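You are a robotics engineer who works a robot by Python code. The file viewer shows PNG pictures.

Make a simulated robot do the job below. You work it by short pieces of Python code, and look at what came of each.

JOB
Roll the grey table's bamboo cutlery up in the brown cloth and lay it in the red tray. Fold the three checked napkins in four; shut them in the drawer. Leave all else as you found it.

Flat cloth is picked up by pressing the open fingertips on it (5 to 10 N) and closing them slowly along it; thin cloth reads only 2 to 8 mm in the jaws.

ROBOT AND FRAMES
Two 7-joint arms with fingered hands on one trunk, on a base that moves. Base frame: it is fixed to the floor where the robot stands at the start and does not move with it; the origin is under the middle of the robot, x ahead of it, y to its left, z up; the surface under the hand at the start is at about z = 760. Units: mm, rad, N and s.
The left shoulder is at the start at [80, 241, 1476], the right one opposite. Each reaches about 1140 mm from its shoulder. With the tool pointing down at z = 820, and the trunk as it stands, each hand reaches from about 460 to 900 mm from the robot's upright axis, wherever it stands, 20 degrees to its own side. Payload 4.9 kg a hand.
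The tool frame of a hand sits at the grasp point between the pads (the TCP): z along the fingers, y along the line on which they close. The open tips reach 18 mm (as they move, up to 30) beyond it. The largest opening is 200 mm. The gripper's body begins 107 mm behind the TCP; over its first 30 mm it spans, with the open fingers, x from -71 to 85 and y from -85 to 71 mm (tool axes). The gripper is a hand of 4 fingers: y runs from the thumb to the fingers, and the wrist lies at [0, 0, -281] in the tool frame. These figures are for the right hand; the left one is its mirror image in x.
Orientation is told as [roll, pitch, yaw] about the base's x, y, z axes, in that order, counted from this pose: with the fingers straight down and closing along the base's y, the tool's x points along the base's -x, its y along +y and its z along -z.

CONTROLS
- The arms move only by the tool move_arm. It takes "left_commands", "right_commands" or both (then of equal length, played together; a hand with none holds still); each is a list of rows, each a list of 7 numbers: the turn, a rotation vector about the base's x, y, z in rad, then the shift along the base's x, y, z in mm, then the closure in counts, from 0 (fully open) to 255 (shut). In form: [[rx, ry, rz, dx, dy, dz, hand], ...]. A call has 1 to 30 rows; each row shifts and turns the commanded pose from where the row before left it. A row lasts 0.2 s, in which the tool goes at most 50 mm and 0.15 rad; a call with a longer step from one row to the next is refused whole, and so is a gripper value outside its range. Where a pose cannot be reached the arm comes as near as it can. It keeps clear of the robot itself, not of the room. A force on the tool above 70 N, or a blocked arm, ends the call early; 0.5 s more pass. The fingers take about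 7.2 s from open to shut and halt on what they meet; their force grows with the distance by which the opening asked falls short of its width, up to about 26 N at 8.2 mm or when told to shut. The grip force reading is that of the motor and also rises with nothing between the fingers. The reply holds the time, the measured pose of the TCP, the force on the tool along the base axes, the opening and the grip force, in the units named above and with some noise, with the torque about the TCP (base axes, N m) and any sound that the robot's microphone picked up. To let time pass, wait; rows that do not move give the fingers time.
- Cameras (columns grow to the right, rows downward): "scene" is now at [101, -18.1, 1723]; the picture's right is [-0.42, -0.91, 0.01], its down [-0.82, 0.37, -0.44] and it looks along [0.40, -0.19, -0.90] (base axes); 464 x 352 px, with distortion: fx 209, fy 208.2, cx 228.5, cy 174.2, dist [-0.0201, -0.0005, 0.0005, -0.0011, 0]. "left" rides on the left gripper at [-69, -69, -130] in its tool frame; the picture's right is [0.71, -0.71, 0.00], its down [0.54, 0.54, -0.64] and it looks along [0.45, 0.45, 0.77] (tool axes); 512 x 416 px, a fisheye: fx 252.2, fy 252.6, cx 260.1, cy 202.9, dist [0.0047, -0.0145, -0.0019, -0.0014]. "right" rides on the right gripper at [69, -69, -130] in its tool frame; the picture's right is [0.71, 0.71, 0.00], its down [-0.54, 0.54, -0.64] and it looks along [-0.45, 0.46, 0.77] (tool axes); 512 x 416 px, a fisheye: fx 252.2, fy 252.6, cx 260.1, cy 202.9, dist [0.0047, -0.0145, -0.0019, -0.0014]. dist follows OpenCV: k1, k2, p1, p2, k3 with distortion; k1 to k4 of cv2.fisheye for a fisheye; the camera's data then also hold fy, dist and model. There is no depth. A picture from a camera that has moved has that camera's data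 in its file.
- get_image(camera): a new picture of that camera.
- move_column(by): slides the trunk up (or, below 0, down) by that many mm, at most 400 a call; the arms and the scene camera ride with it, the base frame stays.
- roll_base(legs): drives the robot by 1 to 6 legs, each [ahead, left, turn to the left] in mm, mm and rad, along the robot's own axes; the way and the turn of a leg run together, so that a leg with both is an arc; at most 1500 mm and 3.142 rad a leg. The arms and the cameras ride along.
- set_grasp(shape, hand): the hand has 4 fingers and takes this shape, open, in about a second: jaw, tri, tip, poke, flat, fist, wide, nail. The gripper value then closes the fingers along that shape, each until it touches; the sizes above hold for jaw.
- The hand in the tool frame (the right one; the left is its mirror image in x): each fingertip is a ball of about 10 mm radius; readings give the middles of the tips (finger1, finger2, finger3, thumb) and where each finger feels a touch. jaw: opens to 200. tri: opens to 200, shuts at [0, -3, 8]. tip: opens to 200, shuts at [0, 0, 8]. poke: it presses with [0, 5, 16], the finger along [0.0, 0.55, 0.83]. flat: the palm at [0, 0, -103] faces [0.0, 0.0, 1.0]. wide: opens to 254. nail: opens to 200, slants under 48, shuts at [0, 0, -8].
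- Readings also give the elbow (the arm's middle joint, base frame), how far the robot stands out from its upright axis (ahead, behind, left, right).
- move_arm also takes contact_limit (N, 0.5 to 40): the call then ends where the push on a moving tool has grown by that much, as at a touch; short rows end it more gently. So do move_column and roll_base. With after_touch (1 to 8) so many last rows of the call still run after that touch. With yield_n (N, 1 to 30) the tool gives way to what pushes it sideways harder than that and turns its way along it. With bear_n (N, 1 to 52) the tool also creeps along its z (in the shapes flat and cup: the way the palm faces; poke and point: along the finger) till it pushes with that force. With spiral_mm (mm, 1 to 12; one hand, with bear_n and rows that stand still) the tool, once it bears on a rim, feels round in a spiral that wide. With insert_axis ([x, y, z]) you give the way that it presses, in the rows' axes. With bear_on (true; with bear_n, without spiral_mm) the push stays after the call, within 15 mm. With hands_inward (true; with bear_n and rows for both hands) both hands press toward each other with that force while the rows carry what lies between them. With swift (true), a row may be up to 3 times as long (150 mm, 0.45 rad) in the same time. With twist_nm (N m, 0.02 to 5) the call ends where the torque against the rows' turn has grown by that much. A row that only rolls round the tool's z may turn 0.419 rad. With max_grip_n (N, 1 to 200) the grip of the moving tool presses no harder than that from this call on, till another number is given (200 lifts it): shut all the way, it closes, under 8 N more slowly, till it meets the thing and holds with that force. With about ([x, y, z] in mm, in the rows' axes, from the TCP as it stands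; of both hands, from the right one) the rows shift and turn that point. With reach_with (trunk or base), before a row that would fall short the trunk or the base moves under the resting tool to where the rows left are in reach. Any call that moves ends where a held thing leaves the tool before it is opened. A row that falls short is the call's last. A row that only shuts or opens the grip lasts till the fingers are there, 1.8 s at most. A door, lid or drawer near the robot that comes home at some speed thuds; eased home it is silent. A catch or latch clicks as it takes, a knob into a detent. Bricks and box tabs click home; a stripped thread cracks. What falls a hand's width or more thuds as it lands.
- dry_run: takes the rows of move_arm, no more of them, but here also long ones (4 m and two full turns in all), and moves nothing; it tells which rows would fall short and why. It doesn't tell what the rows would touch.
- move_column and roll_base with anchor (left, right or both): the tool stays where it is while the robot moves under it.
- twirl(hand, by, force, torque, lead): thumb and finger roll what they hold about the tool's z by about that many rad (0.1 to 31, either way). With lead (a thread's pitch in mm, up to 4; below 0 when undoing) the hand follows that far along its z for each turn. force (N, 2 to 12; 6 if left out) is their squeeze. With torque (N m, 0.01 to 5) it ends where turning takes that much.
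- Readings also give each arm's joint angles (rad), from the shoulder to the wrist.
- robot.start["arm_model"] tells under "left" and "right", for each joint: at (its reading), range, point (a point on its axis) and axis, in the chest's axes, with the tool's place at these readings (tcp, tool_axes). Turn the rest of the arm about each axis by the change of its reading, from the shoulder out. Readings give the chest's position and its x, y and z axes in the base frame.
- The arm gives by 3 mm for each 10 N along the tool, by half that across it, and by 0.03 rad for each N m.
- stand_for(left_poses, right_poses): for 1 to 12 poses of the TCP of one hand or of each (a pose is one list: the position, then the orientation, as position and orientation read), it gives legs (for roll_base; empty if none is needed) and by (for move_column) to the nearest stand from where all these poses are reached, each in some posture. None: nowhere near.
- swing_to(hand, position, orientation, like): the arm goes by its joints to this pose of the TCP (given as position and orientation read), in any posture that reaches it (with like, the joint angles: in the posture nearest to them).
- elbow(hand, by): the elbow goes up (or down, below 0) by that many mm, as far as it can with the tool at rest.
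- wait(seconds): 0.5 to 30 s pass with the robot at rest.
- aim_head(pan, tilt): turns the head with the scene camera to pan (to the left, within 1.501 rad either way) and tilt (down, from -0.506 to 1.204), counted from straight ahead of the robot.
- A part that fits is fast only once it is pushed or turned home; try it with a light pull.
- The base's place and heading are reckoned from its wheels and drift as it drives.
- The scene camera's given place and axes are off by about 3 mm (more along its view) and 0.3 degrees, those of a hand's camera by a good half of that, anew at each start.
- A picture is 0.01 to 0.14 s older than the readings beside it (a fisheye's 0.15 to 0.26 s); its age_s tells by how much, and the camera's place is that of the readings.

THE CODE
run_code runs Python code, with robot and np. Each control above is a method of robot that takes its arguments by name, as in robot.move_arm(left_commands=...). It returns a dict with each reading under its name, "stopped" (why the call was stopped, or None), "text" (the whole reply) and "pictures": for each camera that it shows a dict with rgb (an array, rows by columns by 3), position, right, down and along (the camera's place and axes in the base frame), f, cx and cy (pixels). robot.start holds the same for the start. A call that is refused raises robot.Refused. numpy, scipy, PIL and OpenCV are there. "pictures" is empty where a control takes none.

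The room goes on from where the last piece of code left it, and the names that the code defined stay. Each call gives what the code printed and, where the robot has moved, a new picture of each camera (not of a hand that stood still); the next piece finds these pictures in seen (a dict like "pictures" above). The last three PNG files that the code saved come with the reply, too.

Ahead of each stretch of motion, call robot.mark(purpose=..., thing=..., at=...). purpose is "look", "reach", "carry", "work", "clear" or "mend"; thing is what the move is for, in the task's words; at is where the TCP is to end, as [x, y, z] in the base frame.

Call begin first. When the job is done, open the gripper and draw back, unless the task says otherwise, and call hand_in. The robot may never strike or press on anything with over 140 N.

Request:
begin()

```text
The code runs in /workdir/runs/start0.
time: 0.0
left_position: [406.9, -6.1, 826.3]
left_orientation: [-0.002, 0.002, 0.0]
left_ft_force: [0.0, 0.0, 0.0]
left_moment: [0.0, 0.0, 0.0]
left_width: 200.0
left_grasp_force: 0.2
left_shape: jaw
left_fingertips: [[-110.1, -0.4, 7.9], [-0.3, 109.6, 8.1], [109.7, 0.4, 8.3], [-0.6, -111.0, 8.0]]
left_joint angles: [-0.443, -0.098, -0.209, 1.965, -0.028, -1.866, 2.215]
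left_elbow: [74.0, 234.0, 1027.0]
right_position: [403.6, -424.3, 881.5]
right_orientation: [-0.002, 0.002, 0.0]
right_ft_force: [0.0, 0.0, 0.0]
right_moment: [0.0, 0.0, 0.0]
right_width: 200.0
right_grasp_force: 0.1
right_shape: jaw
right_fingertips: [[108.9, -0.2, 7.0], [0.3, 109.2, 7.6], [-108.9, -0.1, 7.5], [0.1, -109.6, 7.8]]
right_joint angles: [-1.145, -0.764, 1.098, 2.152, 0.672, -1.695, -1.274]
right_elbow: [-8.0, -526.0, 1140.0]
trunk travel left (down, up): [-494.0, 346.0]
robot x, y, heading: [-2.8, -2.3, -0.0]
stands out: [530.0, 300.0, 350.0, 610.0]
chest position: [12.2, 6.9, 1476.9]
chest axes: [[1.0, 0.0, -0.0082], [-0.0001, 1.0, -0.0047], [0.0082, 0.0047, 1.0]]
head pan, tilt: [-0.433, 1.108]
at 0 s; pictures: scene, right, left
```

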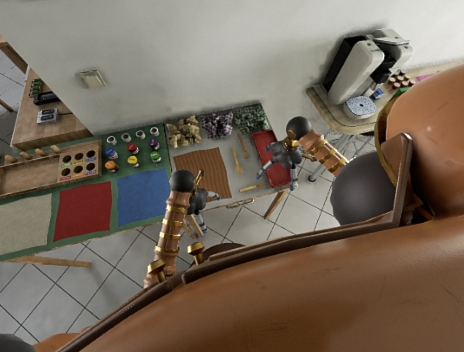

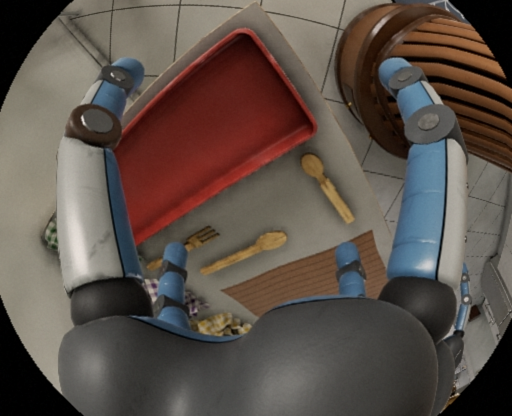

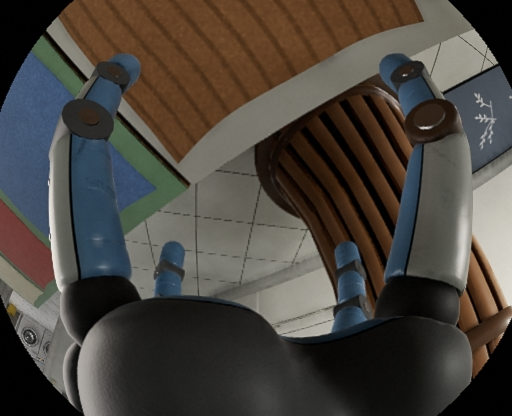

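```python
import numpy as np, cv2, os
from PIL import Image
print(os.getcwd())
st=robot.start
for k,v in st.items():
    if k not in('pictures','text'): print(k,v)
for c,p in st['pictures'].items():
    print(c,{k:v for k,v in p.items() if k!='rgb'})
def sv(p,name,box=None,s=3):
    im=p['rgb'] if isinstance(p,dict) else p
    if box: im=im[box[1]:box[3],box[0]:box[2]]
    im=cv2.resize(np.ascontiguousarray(im),None,fx=s,fy=s,interpolation=cv2.INTER_CUBIC)
    Image.fromarray(im).save(name)
sv(st['pictures']['scene'],'a.png',(140,80,340,240),6)
sv(st['pictures']['scene'],'b.png',None,3)
sv(st['pictures']['right'],'c.png',None,2)
```

```text
/workdir/runs/start0
stopped None
time 0.0
left_position [406.9, -6.1, 826.3]
left_orientation [-0.002, 0.002, 0.0]
left_ft_force [0.0, 0.0, 0.0]
left_moment [0.0, 0.0, 0.0]
left_width 200.0
left_grasp_force 0.2
left_shape jaw
left_fingertips [[-110.1, -0.4, 7.9], [-0.3, 109.6, 8.1], [109.7, 0.4, 8.3], [-0.6, -111.0, 8.0]]
left_joint angles [-0.443, -0.098, -0.209, 1.965, -0.028, -1.866, 2.215]
left_elbow [74.0, 234.0, 1027.0]
right_position [403.6, -424.3, 881.5]
right_orientation [-0.002, 0.002, 0.0]
right_ft_force [0.0, 0.0, 0.0]
right_moment [0.0, 0.0, 0.0]
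right_width 200.0
right_grasp_force 0.1
right_shape jaw
right_fingertips [[108.9, -0.2, 7.0], [0.3, 109.2, 7.6], [-108.9, -0.1, 7.5], [0.1, -109.6, 7.8]]
right_joint angles [-1.145, -0.764, 1.098, 2.152, 0.672, -1.695, -1.274]
right_elbow [-8.0, -526.0, 1140.0]
trunk travel left (down, up) [-494.0, 346.0]
robot x, y, heading [-2.8, -2.3, -0.0]
stands out [530.0, 300.0, 350.0, 610.0]
chest position [12.2, 6.9, 1476.9]
chest axes [[1.0, 0.0, -0.0082], [-0.0001, 1.0, -0.0047], [0.0082, 0.0047, 1.0]]
head pan, tilt [-0.433, 1.108]
arm_model {'left': {'at': [-0.44244, -0.09687, -0.20979, 1.96559, -0.02793, -1.86646, 2.21447], 'range': [[-1.8675, 1.8675], [-1.15192, 2.16421], [-2.56563, 2.56563], [0.03491, 2.56563], [-2.86234, 2.86234], [-2.00713, 2.00713], [-3.00197, 3.00197]], 'point': [[67.0, 233.5, 111.2], [67.9, 234.0, 0.9], [57.2, 240.2, -132.7], [65.2, 229.6, -448.2], [175.3, 145.7, -448.2], [388.9, -15.9, -364.3], [390.0, -15.4, -434.3]], 'axis': [[-0.0082, -0.0047, 1.0], [-0.4281, -0.9037, -0.0078], [0.0792, -0.0461, 0.9958], [-0.6062, -0.7952, 0.0114], [-0.761, 0.5758, -0.299], [-0.5995, -0.8002, -0.0152], [-0.0156, -0.0074, 0.9999]], 'slides': [False, False, False, False, False, False, False], 'tcp': [393.3, -13.9, -645.0], 'tool_axes': [[-0.9999, -0.0006, -0.0156], [-0.0007, 1.0, 0.0073], [0.0156, 0.0074, -0.9999]]}, 'right': {'at': [-1.14581, -0.76498, 1.09694, 2.15164, 0.67213, -1.69524, -1.27392], 'range': [[-1.8675, 1.8675], [-1.15192, 2.16421], [-2.56563, 2.56563], [0.03491, 2.56563], [-2.86234, 2.86234], [-2.00713, 2.00713], [-3.00197, 3.00197]], 'point': [[67.0, -248.4, 108.9], [67.9, -247.9, -1.4], [30.4, -332.0, -98.9], [-17.9, -531.2, -339.2], [119.1, -516.1, -352.7], [384.8, -434.8, -313.1], [385.9, -434.3, -383.1]], 'axis': [[0.0082, 0.0047, -1.0], [0.911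, -0.4123, 0.0056], [-0.2796, -0.6275, -0.7267], [0.146, -0.7759, 0.6138], [0.9467, 0.2896, 0.1409], [0.293, -0.9561, -0.0034], [0.0152, 0.0082, -0.9999]], 'slides': [False, False, False, False, False, False, False], 'tcp': [389.1, -432.5, -593.8], 'tool_axes': [[-0.9999, -0.0004, -0.0152], [-0.0005, 1.0, 0.0082], [0.0152, 0.0082, -0.9999]]}}
scene {'position': array([ 101. ,  -18.1, 1723. ]), 'right': array([-0.4191, -0.9079,  0.0077]), 'down': array([-0.8162,  0.3731, -0.4411]), 'along': array([ 0.3976, -0.1912, -0.8974]), 'f': 209.0, 'cx': 228.5, 'cy': 174.2, 'fy': 208.2, 'dist': array([-0.0201, -0.0005,  0.0005, -0.0011,  0.    ]), 'model': 'radial', 'age_s': 0.042}
right {'position': array([ 335. , -493.5, 1011. ]), 'right': array([-7.072e-01,  7.070e-01, -3.000e-04]), 'down': array([0.5419, 0.5424, 0.642 ]), 'along': array([ 0.454 ,  0.4539, -0.7666]), 'f': 252.2, 'cx': 260.1, 'cy': 202.9, 'fy': 252.6, 'dist': array([ 0.0047, -0.0145, -0.0019, -0.0014]), 'model': 'fisheye', 'age_s': 0.167}
left {'position': array([476.2, -74.8, 955.8]), 'right': array([-0.7069, -0.7073,  0.0017]), 'down': array([-0.5415,  0.5427,  0.6421]), 'along': array([-0.455 ,  0.453 , -0.7666]), 'f': 252.2, 'cx': 260.1, 'cy': 202.9, 'fy': 252.6, 'dist': array([ 0.0047, -0.0145, -0.0019, -0.0014]), 'model': 'fisheye', 'age_s': 0.172}
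at 0 s; pictures: a.png, b.png, c.png
```

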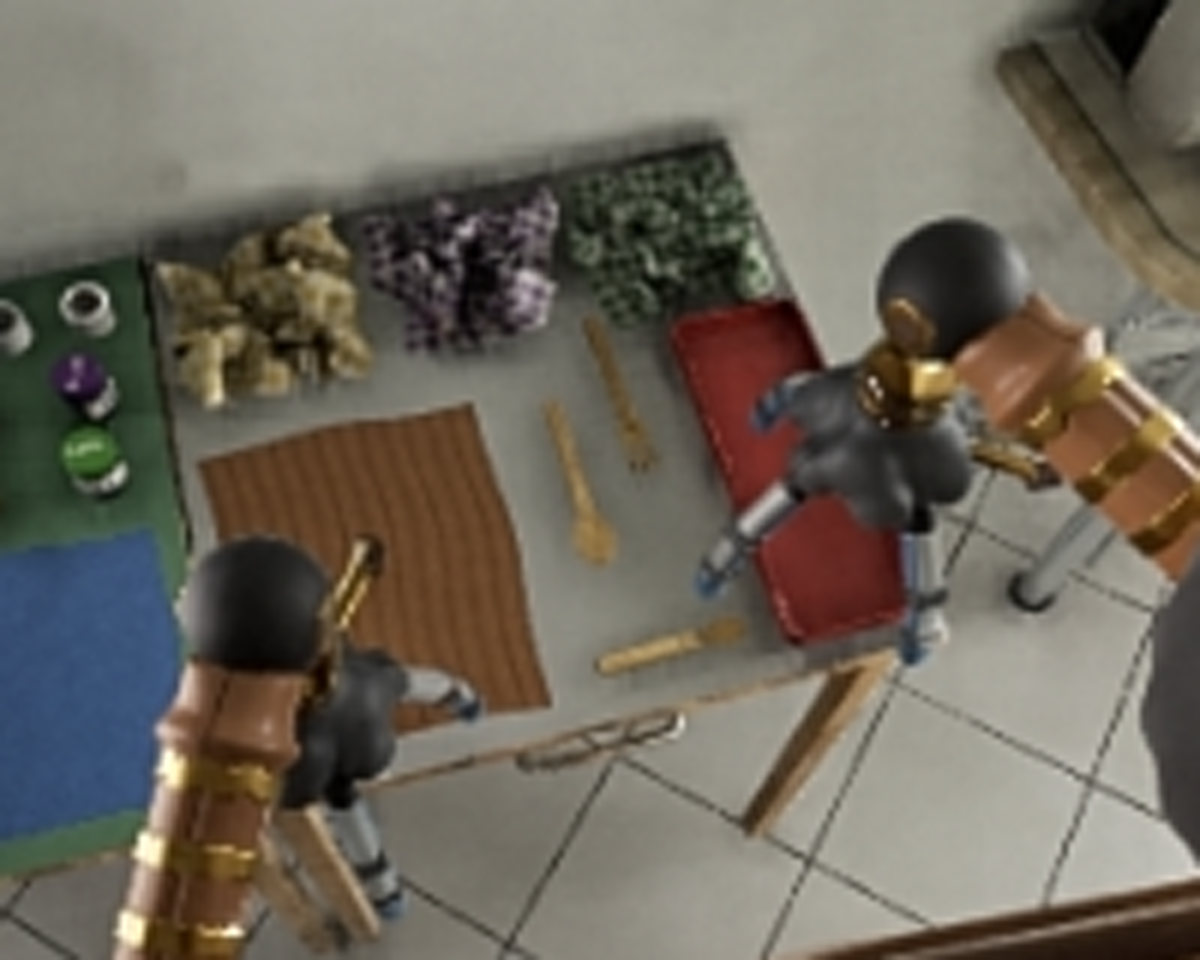

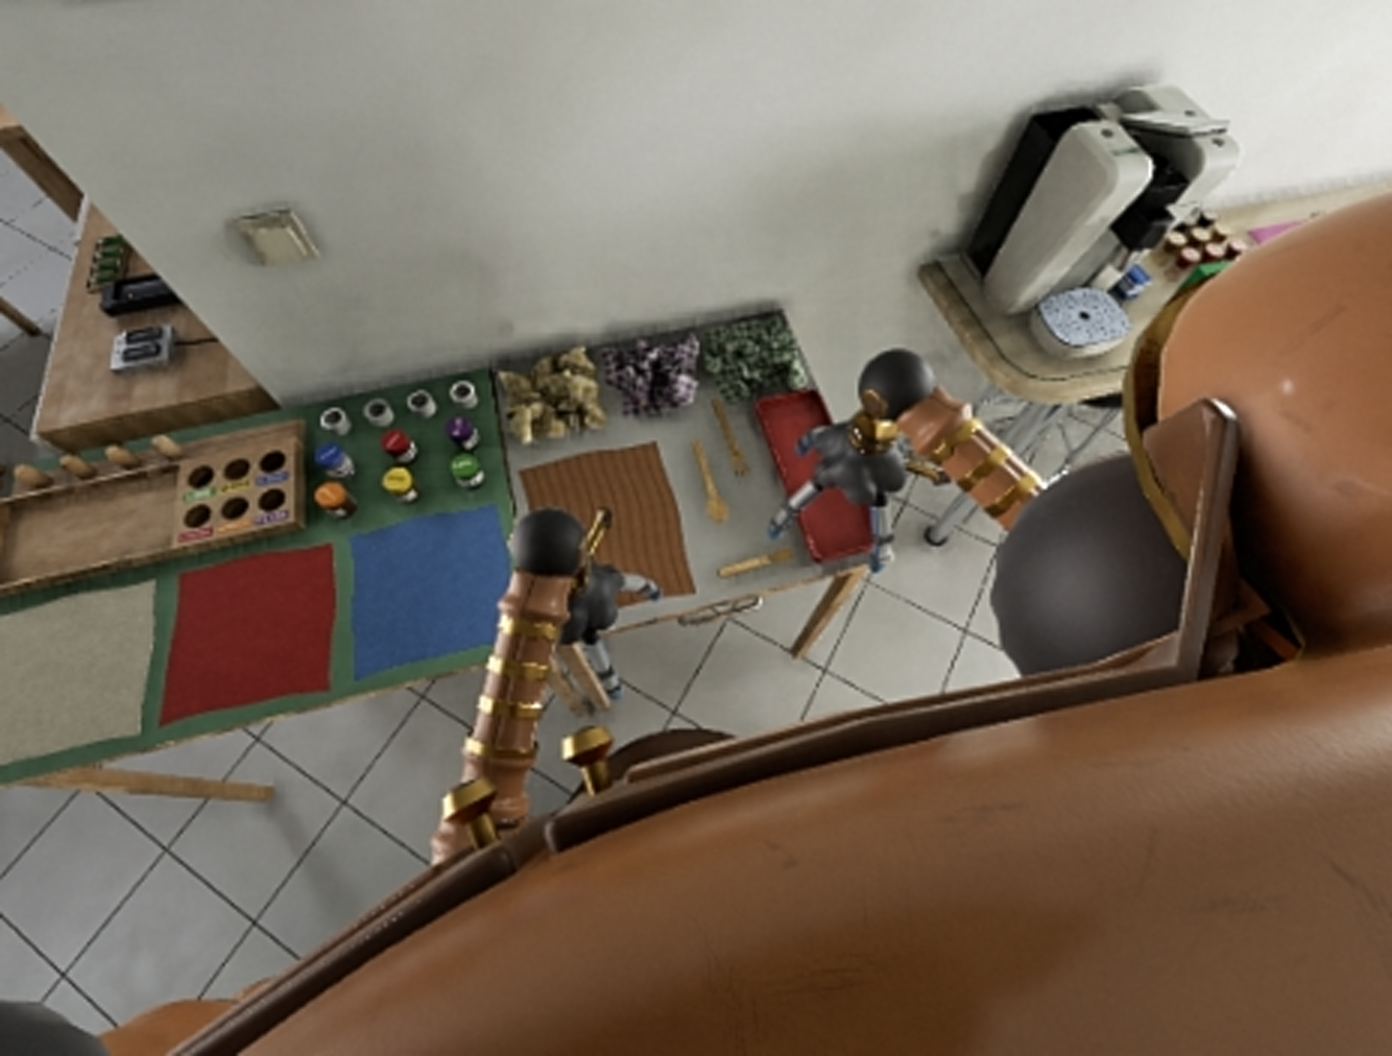

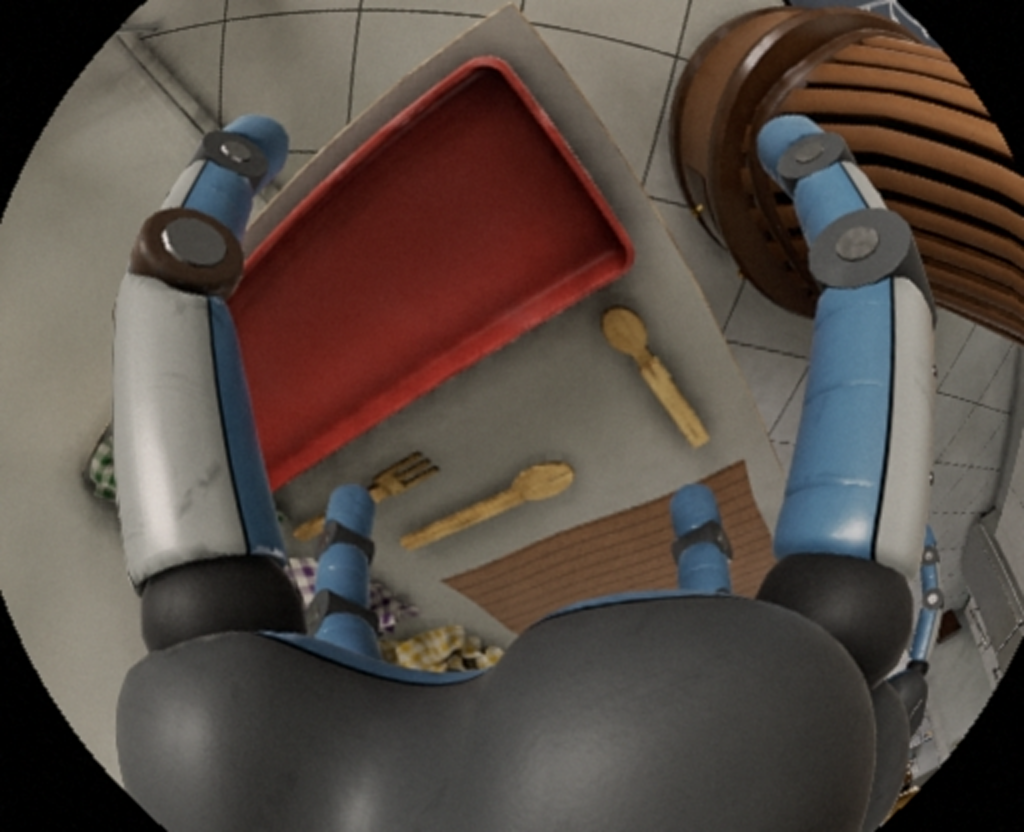

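```python
from scipy.spatial.transform import Rotation as Rot
def camR(p): return np.array([p['right'],p['down'],p['along']],float)
def proj(p,X):
    X=np.asarray(X,float); sh=X.shape[:-1]
    c=(X.reshape(-1,3)-p['position'])@camR(p).T
    d=p['dist']; fy=p.get('fy',p['f'])
    if p['model']=='fisheye':
        r=np.hypot(c[:,0],c[:,1]); th=np.arctan2(r,c[:,2])
        td=th*(1+d[0]*th**2+d[1]*th**4+d[2]*th**6+d[3]*th**8)
        x=c[:,0]/np.maximum(r,1e-9)*td; y=c[:,1]/np.maximum(r,1e-9)*td
        bad=th>1.45
    else:
        z=np.maximum(c[:,2],1e-6); a=c[:,0]/z; b=c[:,1]/z; r2=a*a+b*b
        k=1+d[0]*r2+d[1]*r2**2+d[4]*r2**3
        x=a*k+2*d[2]*a*b+d[3]*(r2+2*a*a); y=b*k+d[2]*(r2+2*b*b)+2*d[3]*a*b
        bad=(c[:,2]<=0)|(r2>4)
    uv=np.stack([x*p['f']+p['cx'],y*fy+p['cy']],-1); uv[bad]=-1000
    return uv.reshape(sh+(2,))
def ray(p,u,v):
    K=np.array([[p['f'],0,p['cx']],[0,p.get('fy',p['f']),p['cy']],[0,0,1.]])
    d=np.array(p['dist'],float)
    if p['model']=='fisheye':
        x=(u-p['cx'])/p['f']; y=(v-p['cy'])/K[1,1]; td=np.hypot(x,y); th=td
        for i in range(20): th=td/(1+d[0]*th**2+d[1]*th**4+d[2]*th**6+d[3]*th**8)
        c=np.array([x/max(td,1e-9)*np.sin(th),y/max(td,1e-9)*np.sin(th),np.cos(th)])
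    else:
        q=cv2.undistortPoints(np.array([[[u,v]]],float),K,d)[0,0]; c=np.array([q[0],q[1],1]); c/=np.linalg.norm(c)
    return c@camR(p)
def bp(p,u,v,z):
    r=ray(p,u,v); return p['position']+r*(z-p['position'][2])/r[2]
def tri(*obs):
    A=np.zeros((3,3));b=np.zeros(3)
    for p,u,v in obs:
        r=ray(p,u,v); M=np.eye(3)-np.outer(r,r); A+=M; b+=M@p['position']
    X=np.linalg.solve(A,b)
    return X,[float(np.linalg.norm(np.cross(X-p['position'],ray(p,u,v)))) for p,u,v in obs]
def ortho(p,name,xr=(300,950),yr=(-650,250),z=760,s=1.5,grid=50,T=None):
    # picture: up = +x, left = +y
    W=int((yr[1]-yr[0])*s);H=int((xr[1]-xr[0])*s)
    ys=yr[1]-np.arange(W)/s; xs=xr[1]-np.arange(H)/s
    Y,X=np.meshgrid(ys,xs); P=np.stack([X,Y,np.full_like(X,z)],-1)
    if T is not None: P=T(P)
    uv=proj(p,P).astype(np.float32)
    im=cv2.remap(np.ascontiguousarray(p['rgb']),uv[...,0],uv[...,1],cv2.INTER_CUBIC)
    if grid:
        o=im.copy()
        for x in range(int(np.ceil(xr[0]/grid))*grid,int(xr[1])+1,grid):
            v=int(round((xr[1]-x)*s)); cv2.line(o,(0,v),(W,v),(0,255,255),1)
        for y in range(int(np.ceil(yr[0]/grid))*grid,int(yr[1])+1,grid):
            u=int(round((yr[1]-y)*s)); cv2.line(o,(u,0),(u,H),(0,255,255),1)
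        im=cv2.addWeighted(o,0.28,im,0.72,0)
        for x in range(int(np.ceil(xr[0]/grid))*grid,int(xr[1])+1,grid):
            v=int(round((xr[1]-x)*s)); cv2.putText(im,str(x),(2,v-2),0,0.42,(255,255,0),1)
        for y in range(int(np.ceil(yr[0]/grid))*grid,int(yr[1])+1,grid):
            u=int(round((yr[1]-y)*s)); cv2.putText(im,str(y),(u+2,12),0,0.42,(255,255,0),1)
    if name: Image.fromarray(im).save(name)
    return im
P0=st['pictures']
ortho(P0['scene'],'a.png');ortho(P0['right'],'b.png');ortho(P0['left'],'c.png')
```

```text
at 0 s; pictures: a.png, b.png, c.png
```

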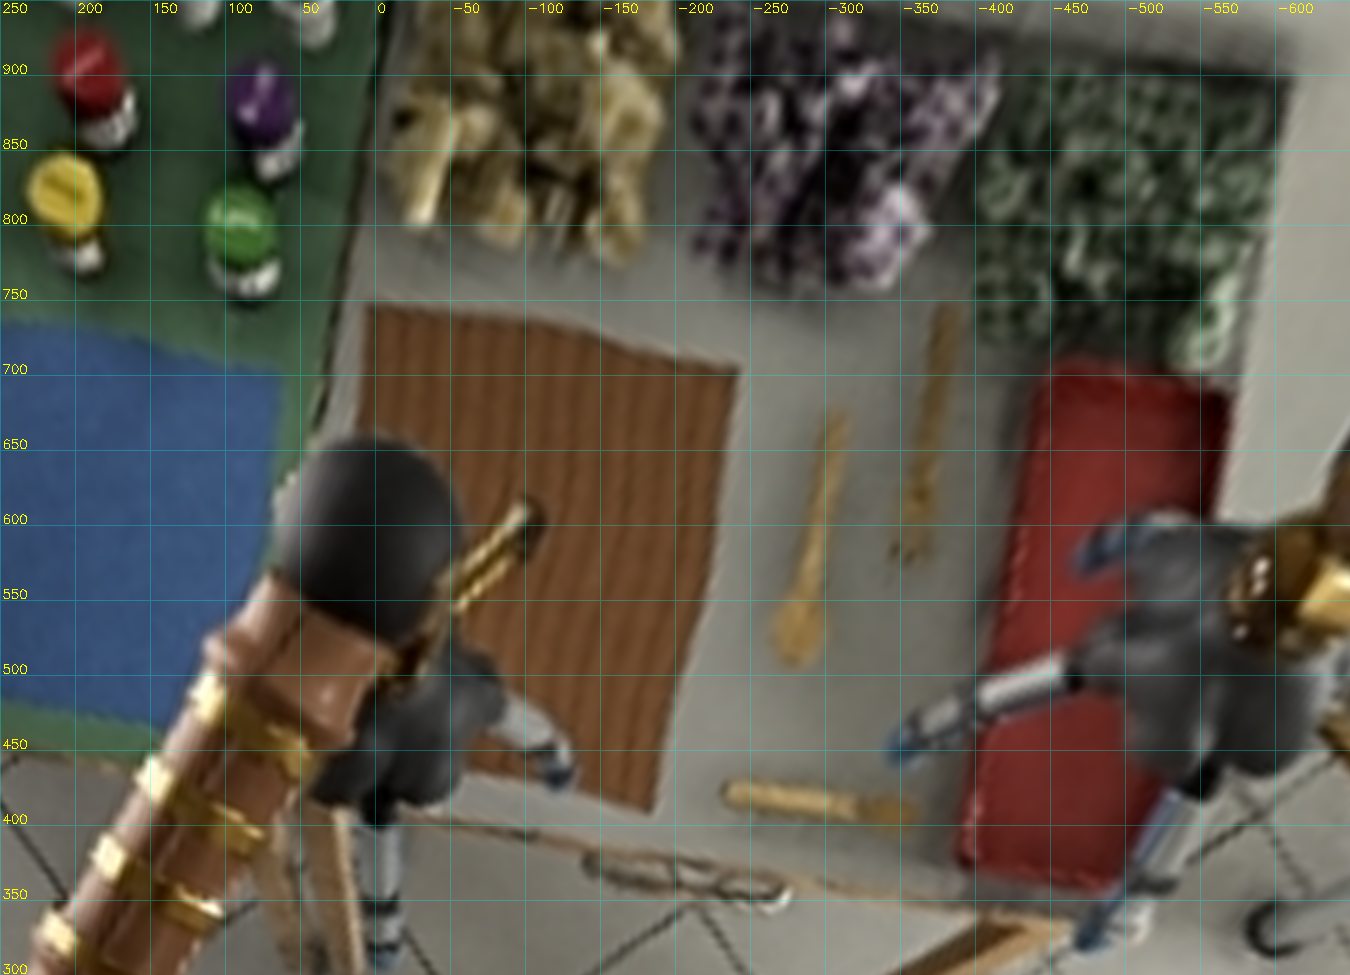

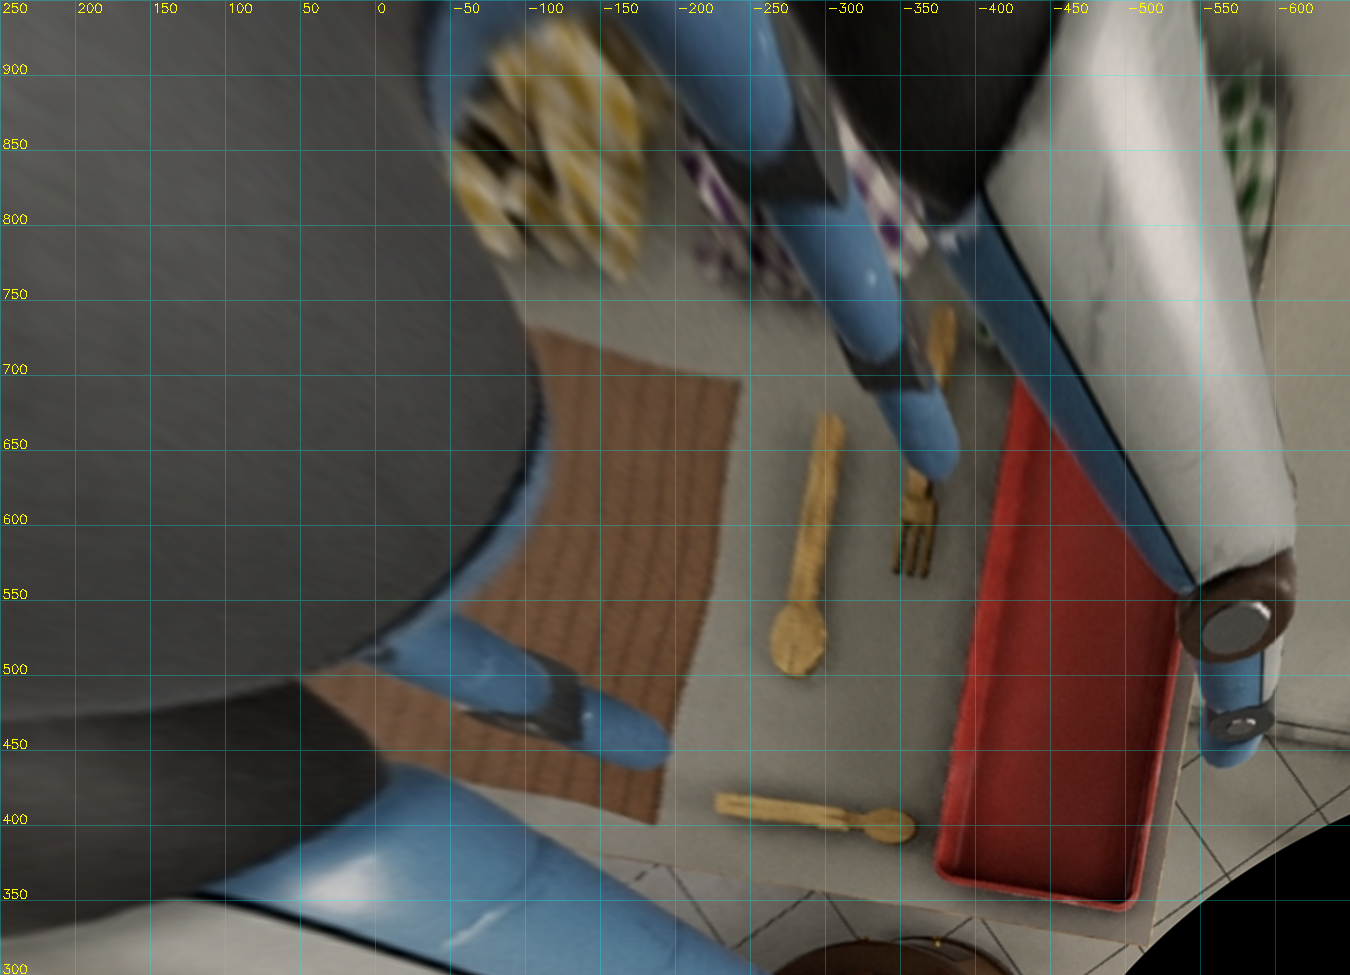

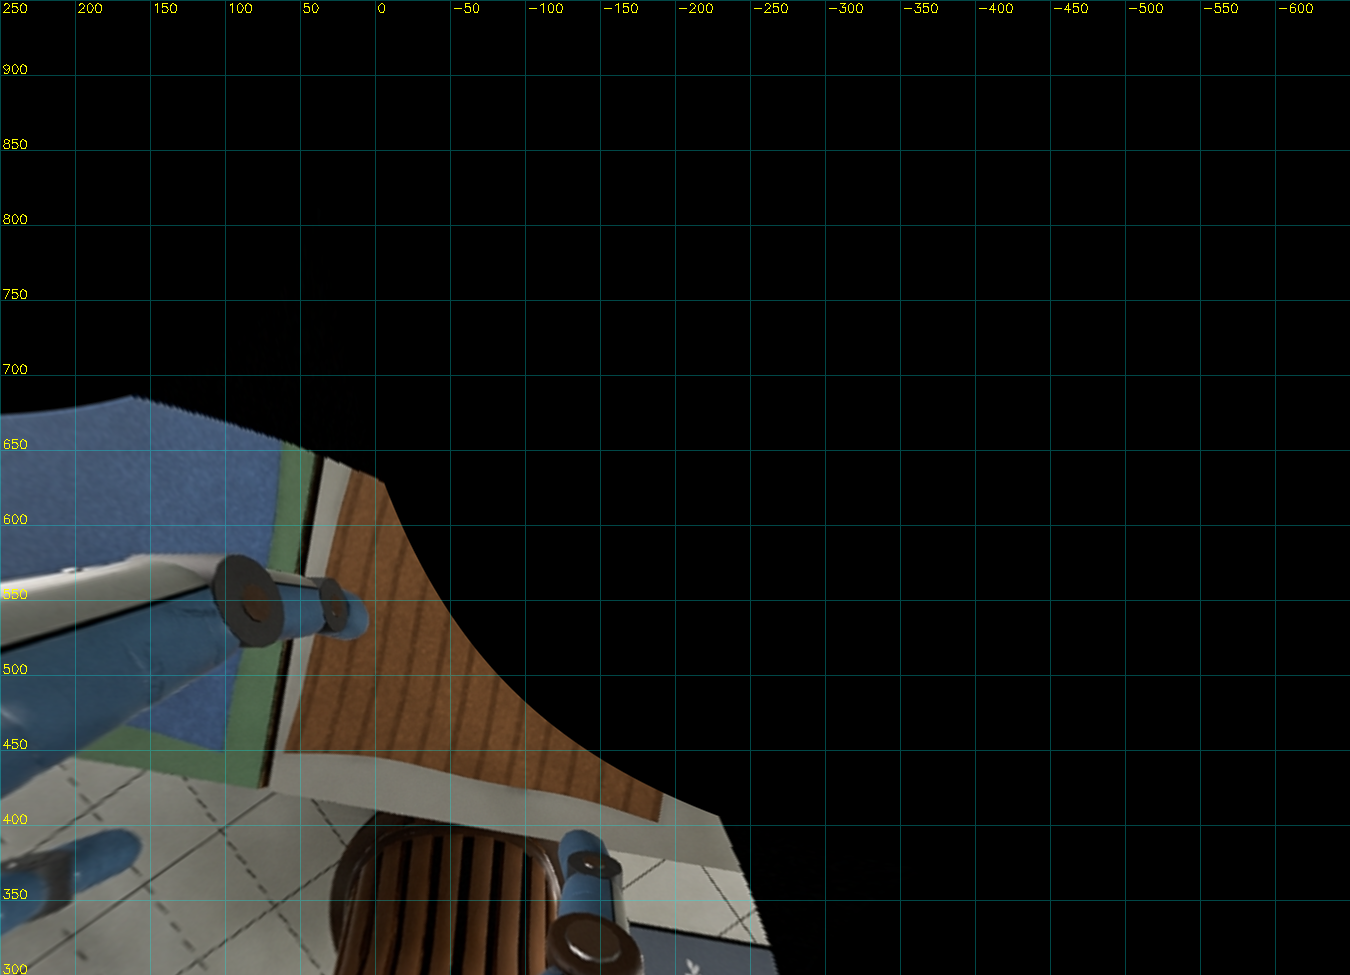

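```python
R0=np.diag([-1.,1,-1])
TH=-0.173; TO=np.array([422.,70,0]); TR=Rot.from_euler('z',TH).as_matrix()
def T2B(P): return np.asarray(P,float)@TR.T+TO
def B2T(P): return (np.asarray(P,float)-TO)@TR
S=dict(st)
CL={'left':0,'right':0}
def upd(r,show=True,hands=('left','right')):
    S.update({k:v for k,v in r.items() if k!='pictures'})
    if show:
        print('t',r.get('time'),'stopped:',r.get('stopped'))
        for h in hands:
            if h+'_position' in r:
                print(' ',h,'B',r[h+'_position'],'T',B2T(r[h+'_position']).round(1),'o',r[h+'_orientation'],'F',r[h+'_ft_force'],'w',r[h+'_width'],'g',r[h+'_grasp_force'])
    return r
def pos(h): return np.array(S[h+'_position'],float)
def rot(h): return Rot.from_euler('xyz',S[h+'_orientation'])
def tort(p,name,ur=(-60,620),vr=(-640,60),z=760,s=1.5,grid=50):
    return ortho(p,name,ur,vr,z,s,grid,T=T2B)
robot.mark(purpose='reach',thing='small bamboo spoon',at=[412,-290,800])
r=upd(robot.set_grasp(shape='nail',hand='right'))
print(r['text'])
```

```text
t 0.9 stopped: None
  left B [407.2, -5.8, 826.3] T [ -1.5 -77.2 826.3] o [-0.003, 0.002, 0.0] F [-0.1, 0.3, 0.0] w 200.0 g 0.0
  right B [403.4, -423.7, 881.4] T [  66.7 -489.5  881.4] o [-0.002, 0.002, 0.0] F [0.1, 0.0, 0.3] w 200.0 g 0.2
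time: 0.9
left_position: [407.2, -5.8, 826.3]
left_orientation: [-0.003, 0.002, 0.0]
left_ft_force: [-0.1, 0.3, 0.0]
left_moment: [-0.07, 0.0, 0.07]
left_width: 200.0
left_grasp_force: 0.0
left_shape: jaw
left_fingertips: [[-110.1, -0.4, 7.9], [-0.3, 109.6, 8.1], [109.7, 0.4, 8.3], [-0.6, -111.0, 8.0]]
left_joint angles: [-0.442, -0.096, -0.209, 1.965, -0.026, -1.866, 2.213]
left_elbow: [74.0, 234.0, 1027.0]
right_position: [403.4, -423.7, 881.4]
right_orientation: [-0.002, 0.002, 0.0]
right_ft_force: [0.1, 0.0, 0.3]
right_moment: [-0.01, 0.06, 0.0]
right_width: 200.0
right_grasp_force: 0.2
right_shape: nail
right_fingertips: [[139.7, 0.3, -7.4], [0.3, 109.2, 7.6], [-139.9, -0.2, -7.0], [0.1, -109.6, 7.8]]
right_joint angles: [-1.147, -0.764, 1.096, 2.152, 0.67, -1.696, -1.272]
right_elbow: [-8.0, -526.0, 1140.0]
trunk travel left (down, up): [-494.0, 346.0]
robot x, y, heading: [-2.8, -2.3, -0.0]
stands out: [560.0, 300.0, 350.0, 610.0]
chest position: [12.2, 6.9, 1476.9]
chest axes: [[1.0, 0.0, -0.0082], [-0.0001, 1.0, -0.0047], [0.0082, 0.0047, 1.0]]
head pan, tilt: [-0.433, 1.108]
at 1 s; pictures: scene
```

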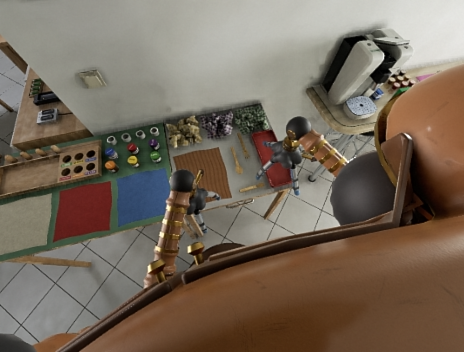

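```python
def img(c,n=1):
    ps=[robot.get_image(camera=c) for i in range(n)]
    ps=[q['pictures'][c] if 'pictures' in q else q for q in ps]
    p=dict(ps[-1]); p['rgb']=np.mean([q['rgb'].astype(float) for q in ps],0).round().astype(np.uint8)
    return p
pr=img('right',4); ps=img('scene',6)
tort(pr,'a.png',(-30,420),(-620,-200),z=763,s=2.4)
tort(ps,'b.png',(-60,620),(-640,60),z=763,s=1.6)
sv(pr,'c.png',(150,100,400,300),5)
```

```text
at 1 s; pictures: a.png, b.png, c.png
```

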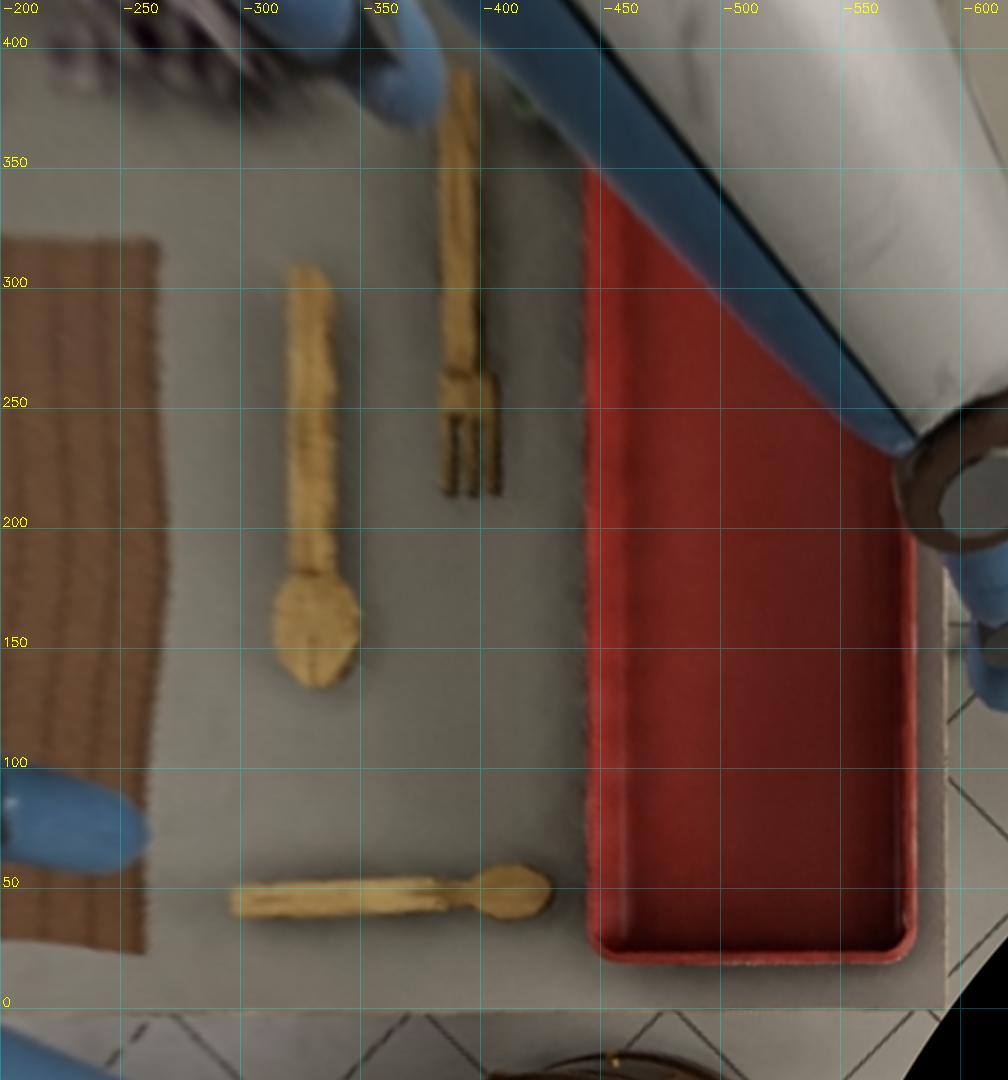

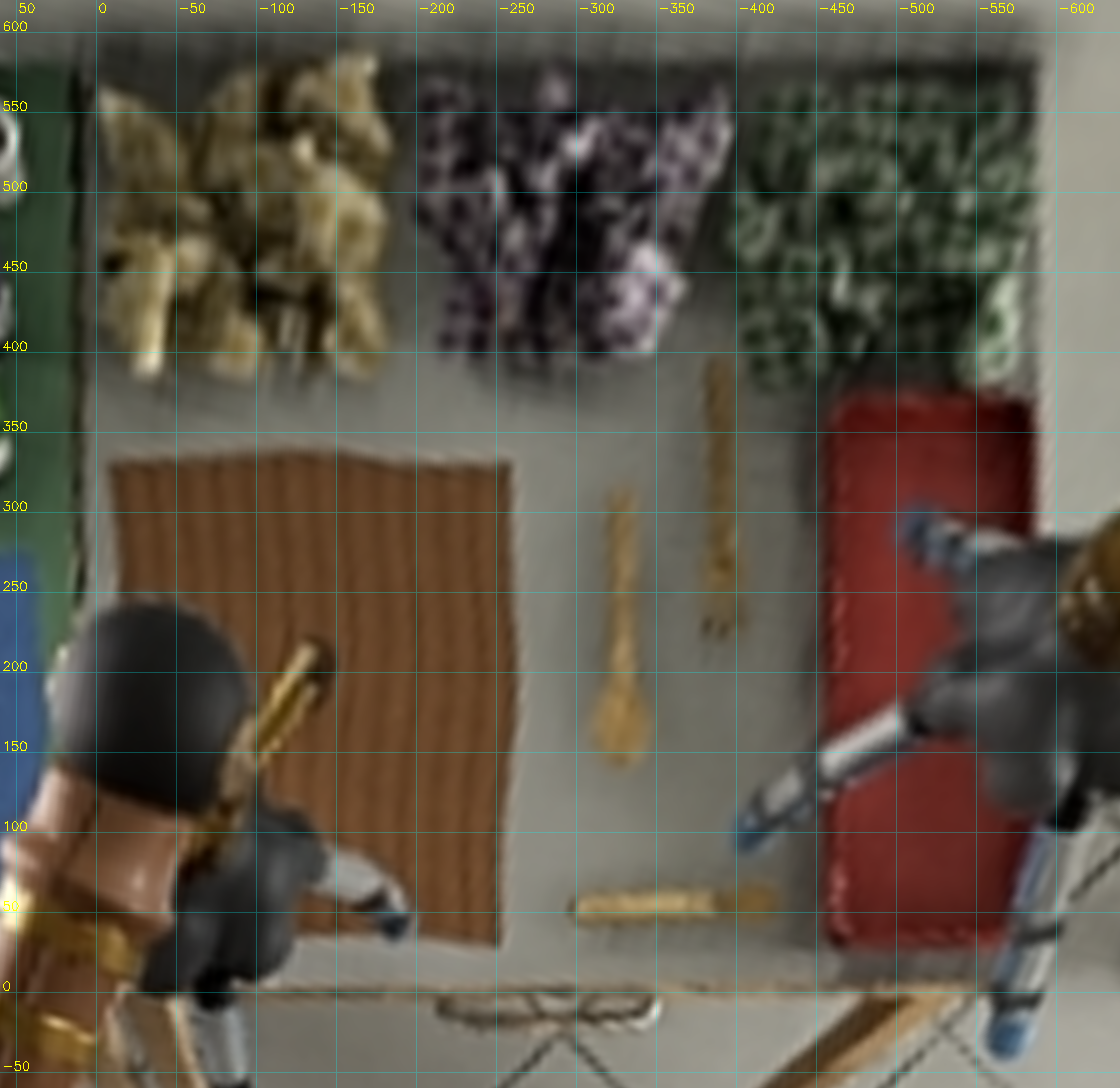

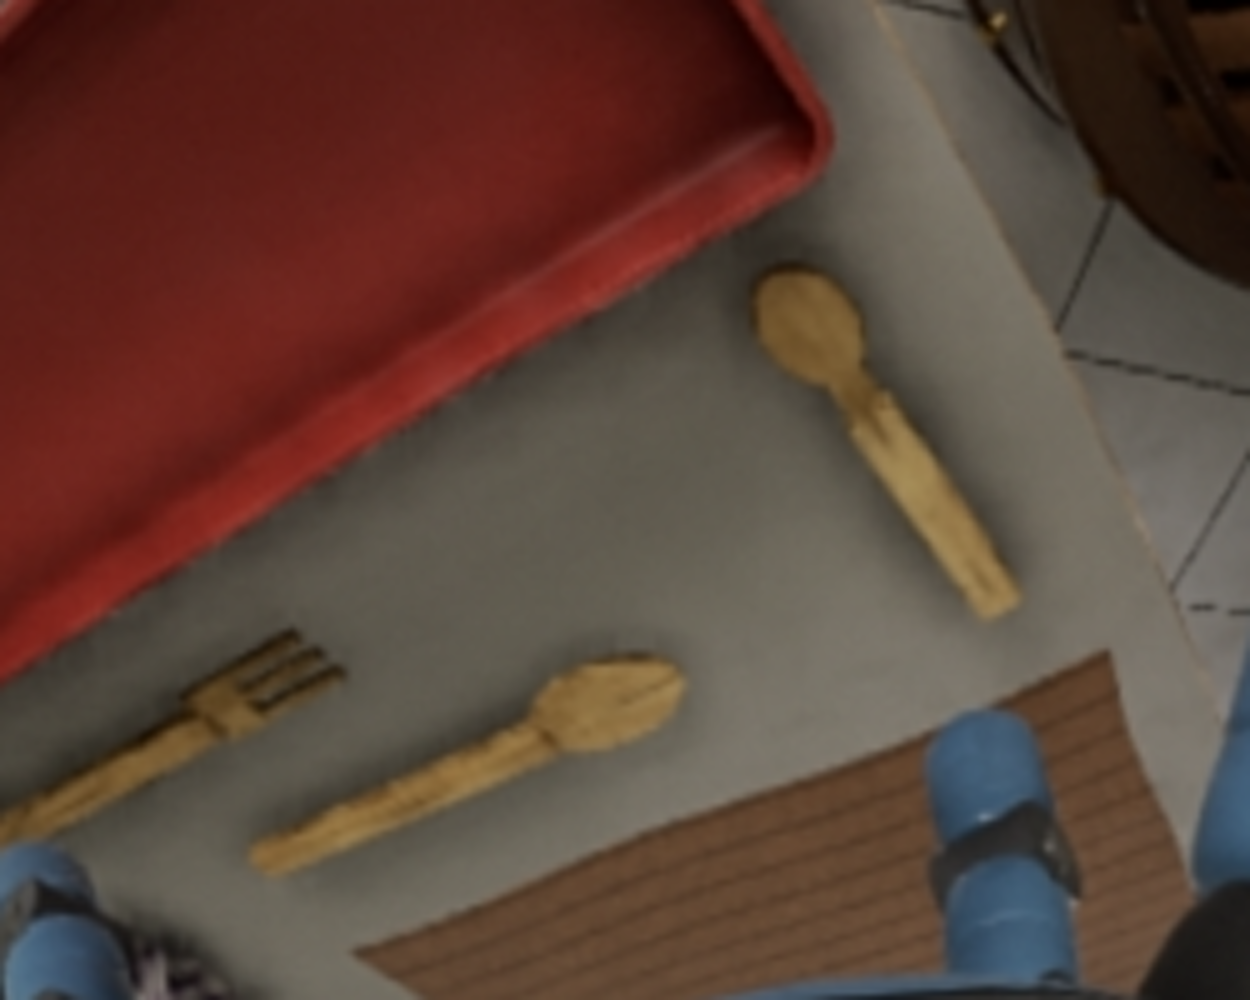

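```python
from scipy.interpolate import PchipInterpolator
from scipy.spatial.transform import Slerp
def cnt(w): return int(np.clip(round(255*(1-w/200.)),0,255))
def ori(yaw_deg,tilt_u=0,tilt_v=0):
    # yaw relative to the table; tilt_u>0: fingers lean to +u (wrist nearer the robot); tilt_v>0: fingers lean to +v
    return Rot.from_euler('z',TH)*Rot.from_euler('y',-np.radians(tilt_u))*Rot.from_euler('x',np.radians(tilt_v))*Rot.from_euler('z',np.radians(yaw_deg))
def track(h,wps):
    # wps: list of (table pos, Rot or None)
    Ps=[pos(h)];Rs=[rot(h)]
    for w in wps:
        Ps.append(T2B(w[0]) if w[0] is not None else Ps[-1]); Rs.append(w[1] if len(w)>1 and w[1] is not None else Rs[-1])
    return np.array(Ps),Rs
def plan(L=None,R=None,wl=None,wr=None,v=35,om=0.11,n=None,ease=True,sync=False):
    tr={}
    if L: tr['left']=track('left',L)
    if R: tr['right']=track('right',R)
    cost={}
    for h,(Ps,Rs) in tr.items():
        cost[h]=np.array([max(np.linalg.norm(Ps[i+1]-Ps[i])/v,(Rs[i+1]*Rs[i].inv()).magnitude()/om,1e-3) for i in range(len(Ps)-1)])
    if sync and len(tr)==2:
        c=np.maximum(cost['left'],cost['right']); cost={h:c for h in tr}
    N=n or max(1,int(np.ceil(max(c.sum() for c in cost.values())+(2 if ease else 0))))
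    while True:
        w=np.ones(N)
        if ease and N>=4:
            w[0]=w[-1]=0.35; w[1]=w[-2]=0.75
        t=np.r_[0,np.cumsum(w)]/w.sum(); t[-1]=1
        out={};ok=True
        for h,(Ps,Rs) in tr.items():
            s=np.r_[0,np.cumsum(cost[h])]/cost[h].sum(); s[-1]=1
            P=PchipInterpolator(s,Ps)(t); Q=Slerp(s,Rot.concatenate(Rs))(np.clip(t,0,1))
            ww=wl if h=='left' else wr
            c=CL[h] if ww is None else cnt(ww)
            rows=[]
            for i in range(N):
                rv=(Q[i+1]*Q[i].inv()).as_rotvec(); d=P[i+1]-P[i]
                if np.linalg.norm(rv)>0.148 or np.linalg.norm(d)>49: ok=False
                rows.append([float(x) for x in np.r_[rv,d]]+[c])
            out[h+'_commands']=rows
        if ok: return out
        N+=1
def run(pl,show=True,**kw):
    N=len(next(iter(pl.values())))
    k=int(np.ceil(N/30)); b=np.linspace(0,N,k+1).round().astype(int)
    for i in range(k):
        part={a:r[b[i]:b[i+1]] for a,r in pl.items()}
        r=robot.move_arm(**part,**kw)
        for a,rr in part.items(): CL[a.split('_')[0]]=rr[-1][6]
        upd(r,show and (i==k-1 or r['stopped']),[a.split('_')[0] for a in pl])
        if r['stopped']: break
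    return r
def dry(pl):
    pl2={}
    for a,rows in pl.items():
        rows=np.array(rows,float); k=int(np.ceil(len(rows)/30)); o=[]
        for i in range(0,len(rows),k):
            q=Rot.identity()
            for x in rows[i:i+k]: q=Rot.from_rotvec(x[:3])*q
            o.append([float(x) for x in np.r_[q.as_rotvec(),rows[i:i+k,3:6].sum(0)]]+[int(rows[i,6])])
        pl2[a]=o
    r=robot.dry_run(**pl2); print('dry:',len(rows),r['text']); return r
def mark(purpose,thing,at): robot.mark(purpose=purpose,thing=thing,at=[float(x) for x in T2B(at).round(1)])
pl=plan(L=[((60,40,880),ori(-50)),((200,160,900),ori(-135))],R=[((160,-390,875),None),((220,-330,825),ori(0))],wl=44,wr=34,n=29)
dry(pl)
```

```text
dry: 29 every row is in reach
left fingertips at the last pose, as now bent (base frame): [[555.0, 129.0, 892.0], [708.0, 102.0, 892.0], [735.0, 255.0, 891.0], [582.0, 282.0, 891.0]]
right fingertips at the last pose, as now bent (base frame): [[443.0, -270.0, 832.0], [600.0, -187.0, 817.0], [719.0, -318.0, 833.0], [562.0, -403.0, 816.0]]
at 1 s; pictures: scene
```

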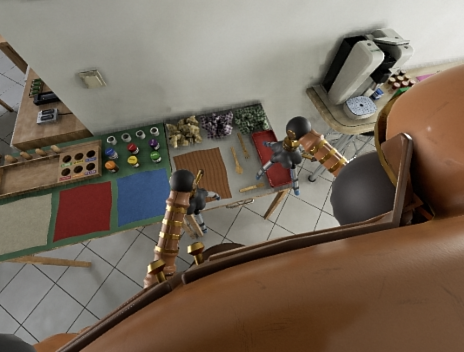

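```python
mark('reach','big bamboo spoon',(220,-330,825))
r=run(pl); print(r['right_fingertips'],r['left_fingertips'],r['right_joint angles'],r['left_joint angles'])
pr=img('right',3); pL=img('left',3); ps=img('scene',4)
tort(pr,'a.png',(50,450),(-520,-170),z=766,s=2.4)
tort(pL,'b.png',(-60,620),(-400,300),z=761,s=1.5)
sv(ps,'c.png',(100,60,340,240),5)
```

```text
t 10.7 stopped: None
  left B [644.6, 193.0, 899.7] T [198.1 159.5 899.7] o [0.002, -0.003, -2.531] F [1.8, 0.9, -1.4] w 43.9 g 0.0
  right B [580.9, -294.9, 824.8] T [ 219.3 -332.1  824.8] o [0.0, 0.0, -0.173] F [2.1, -1.7, -1.1] w 34.0 g 0.1
[[144.9, -0.5, -13.2], [-0.4, 26.0, -7.8], [-146.3, 0.3, -12.9], [-0.1, -26.5, -8.1]] [[-31.3, -0.1, 8.5], [0.2, 32.0, 7.9], [32.4, -0.1, 8.7], [0.0, -31.9, 7.6]] [-0.482, 0.122, 0.667, 1.749, -0.07, -1.838, -1.599] [-0.086, 0.276, -0.014, 1.712, 0.002, -1.981, -0.859]
at 11 s; pictures: scene, right, left, a.png, b.png, c.png
```

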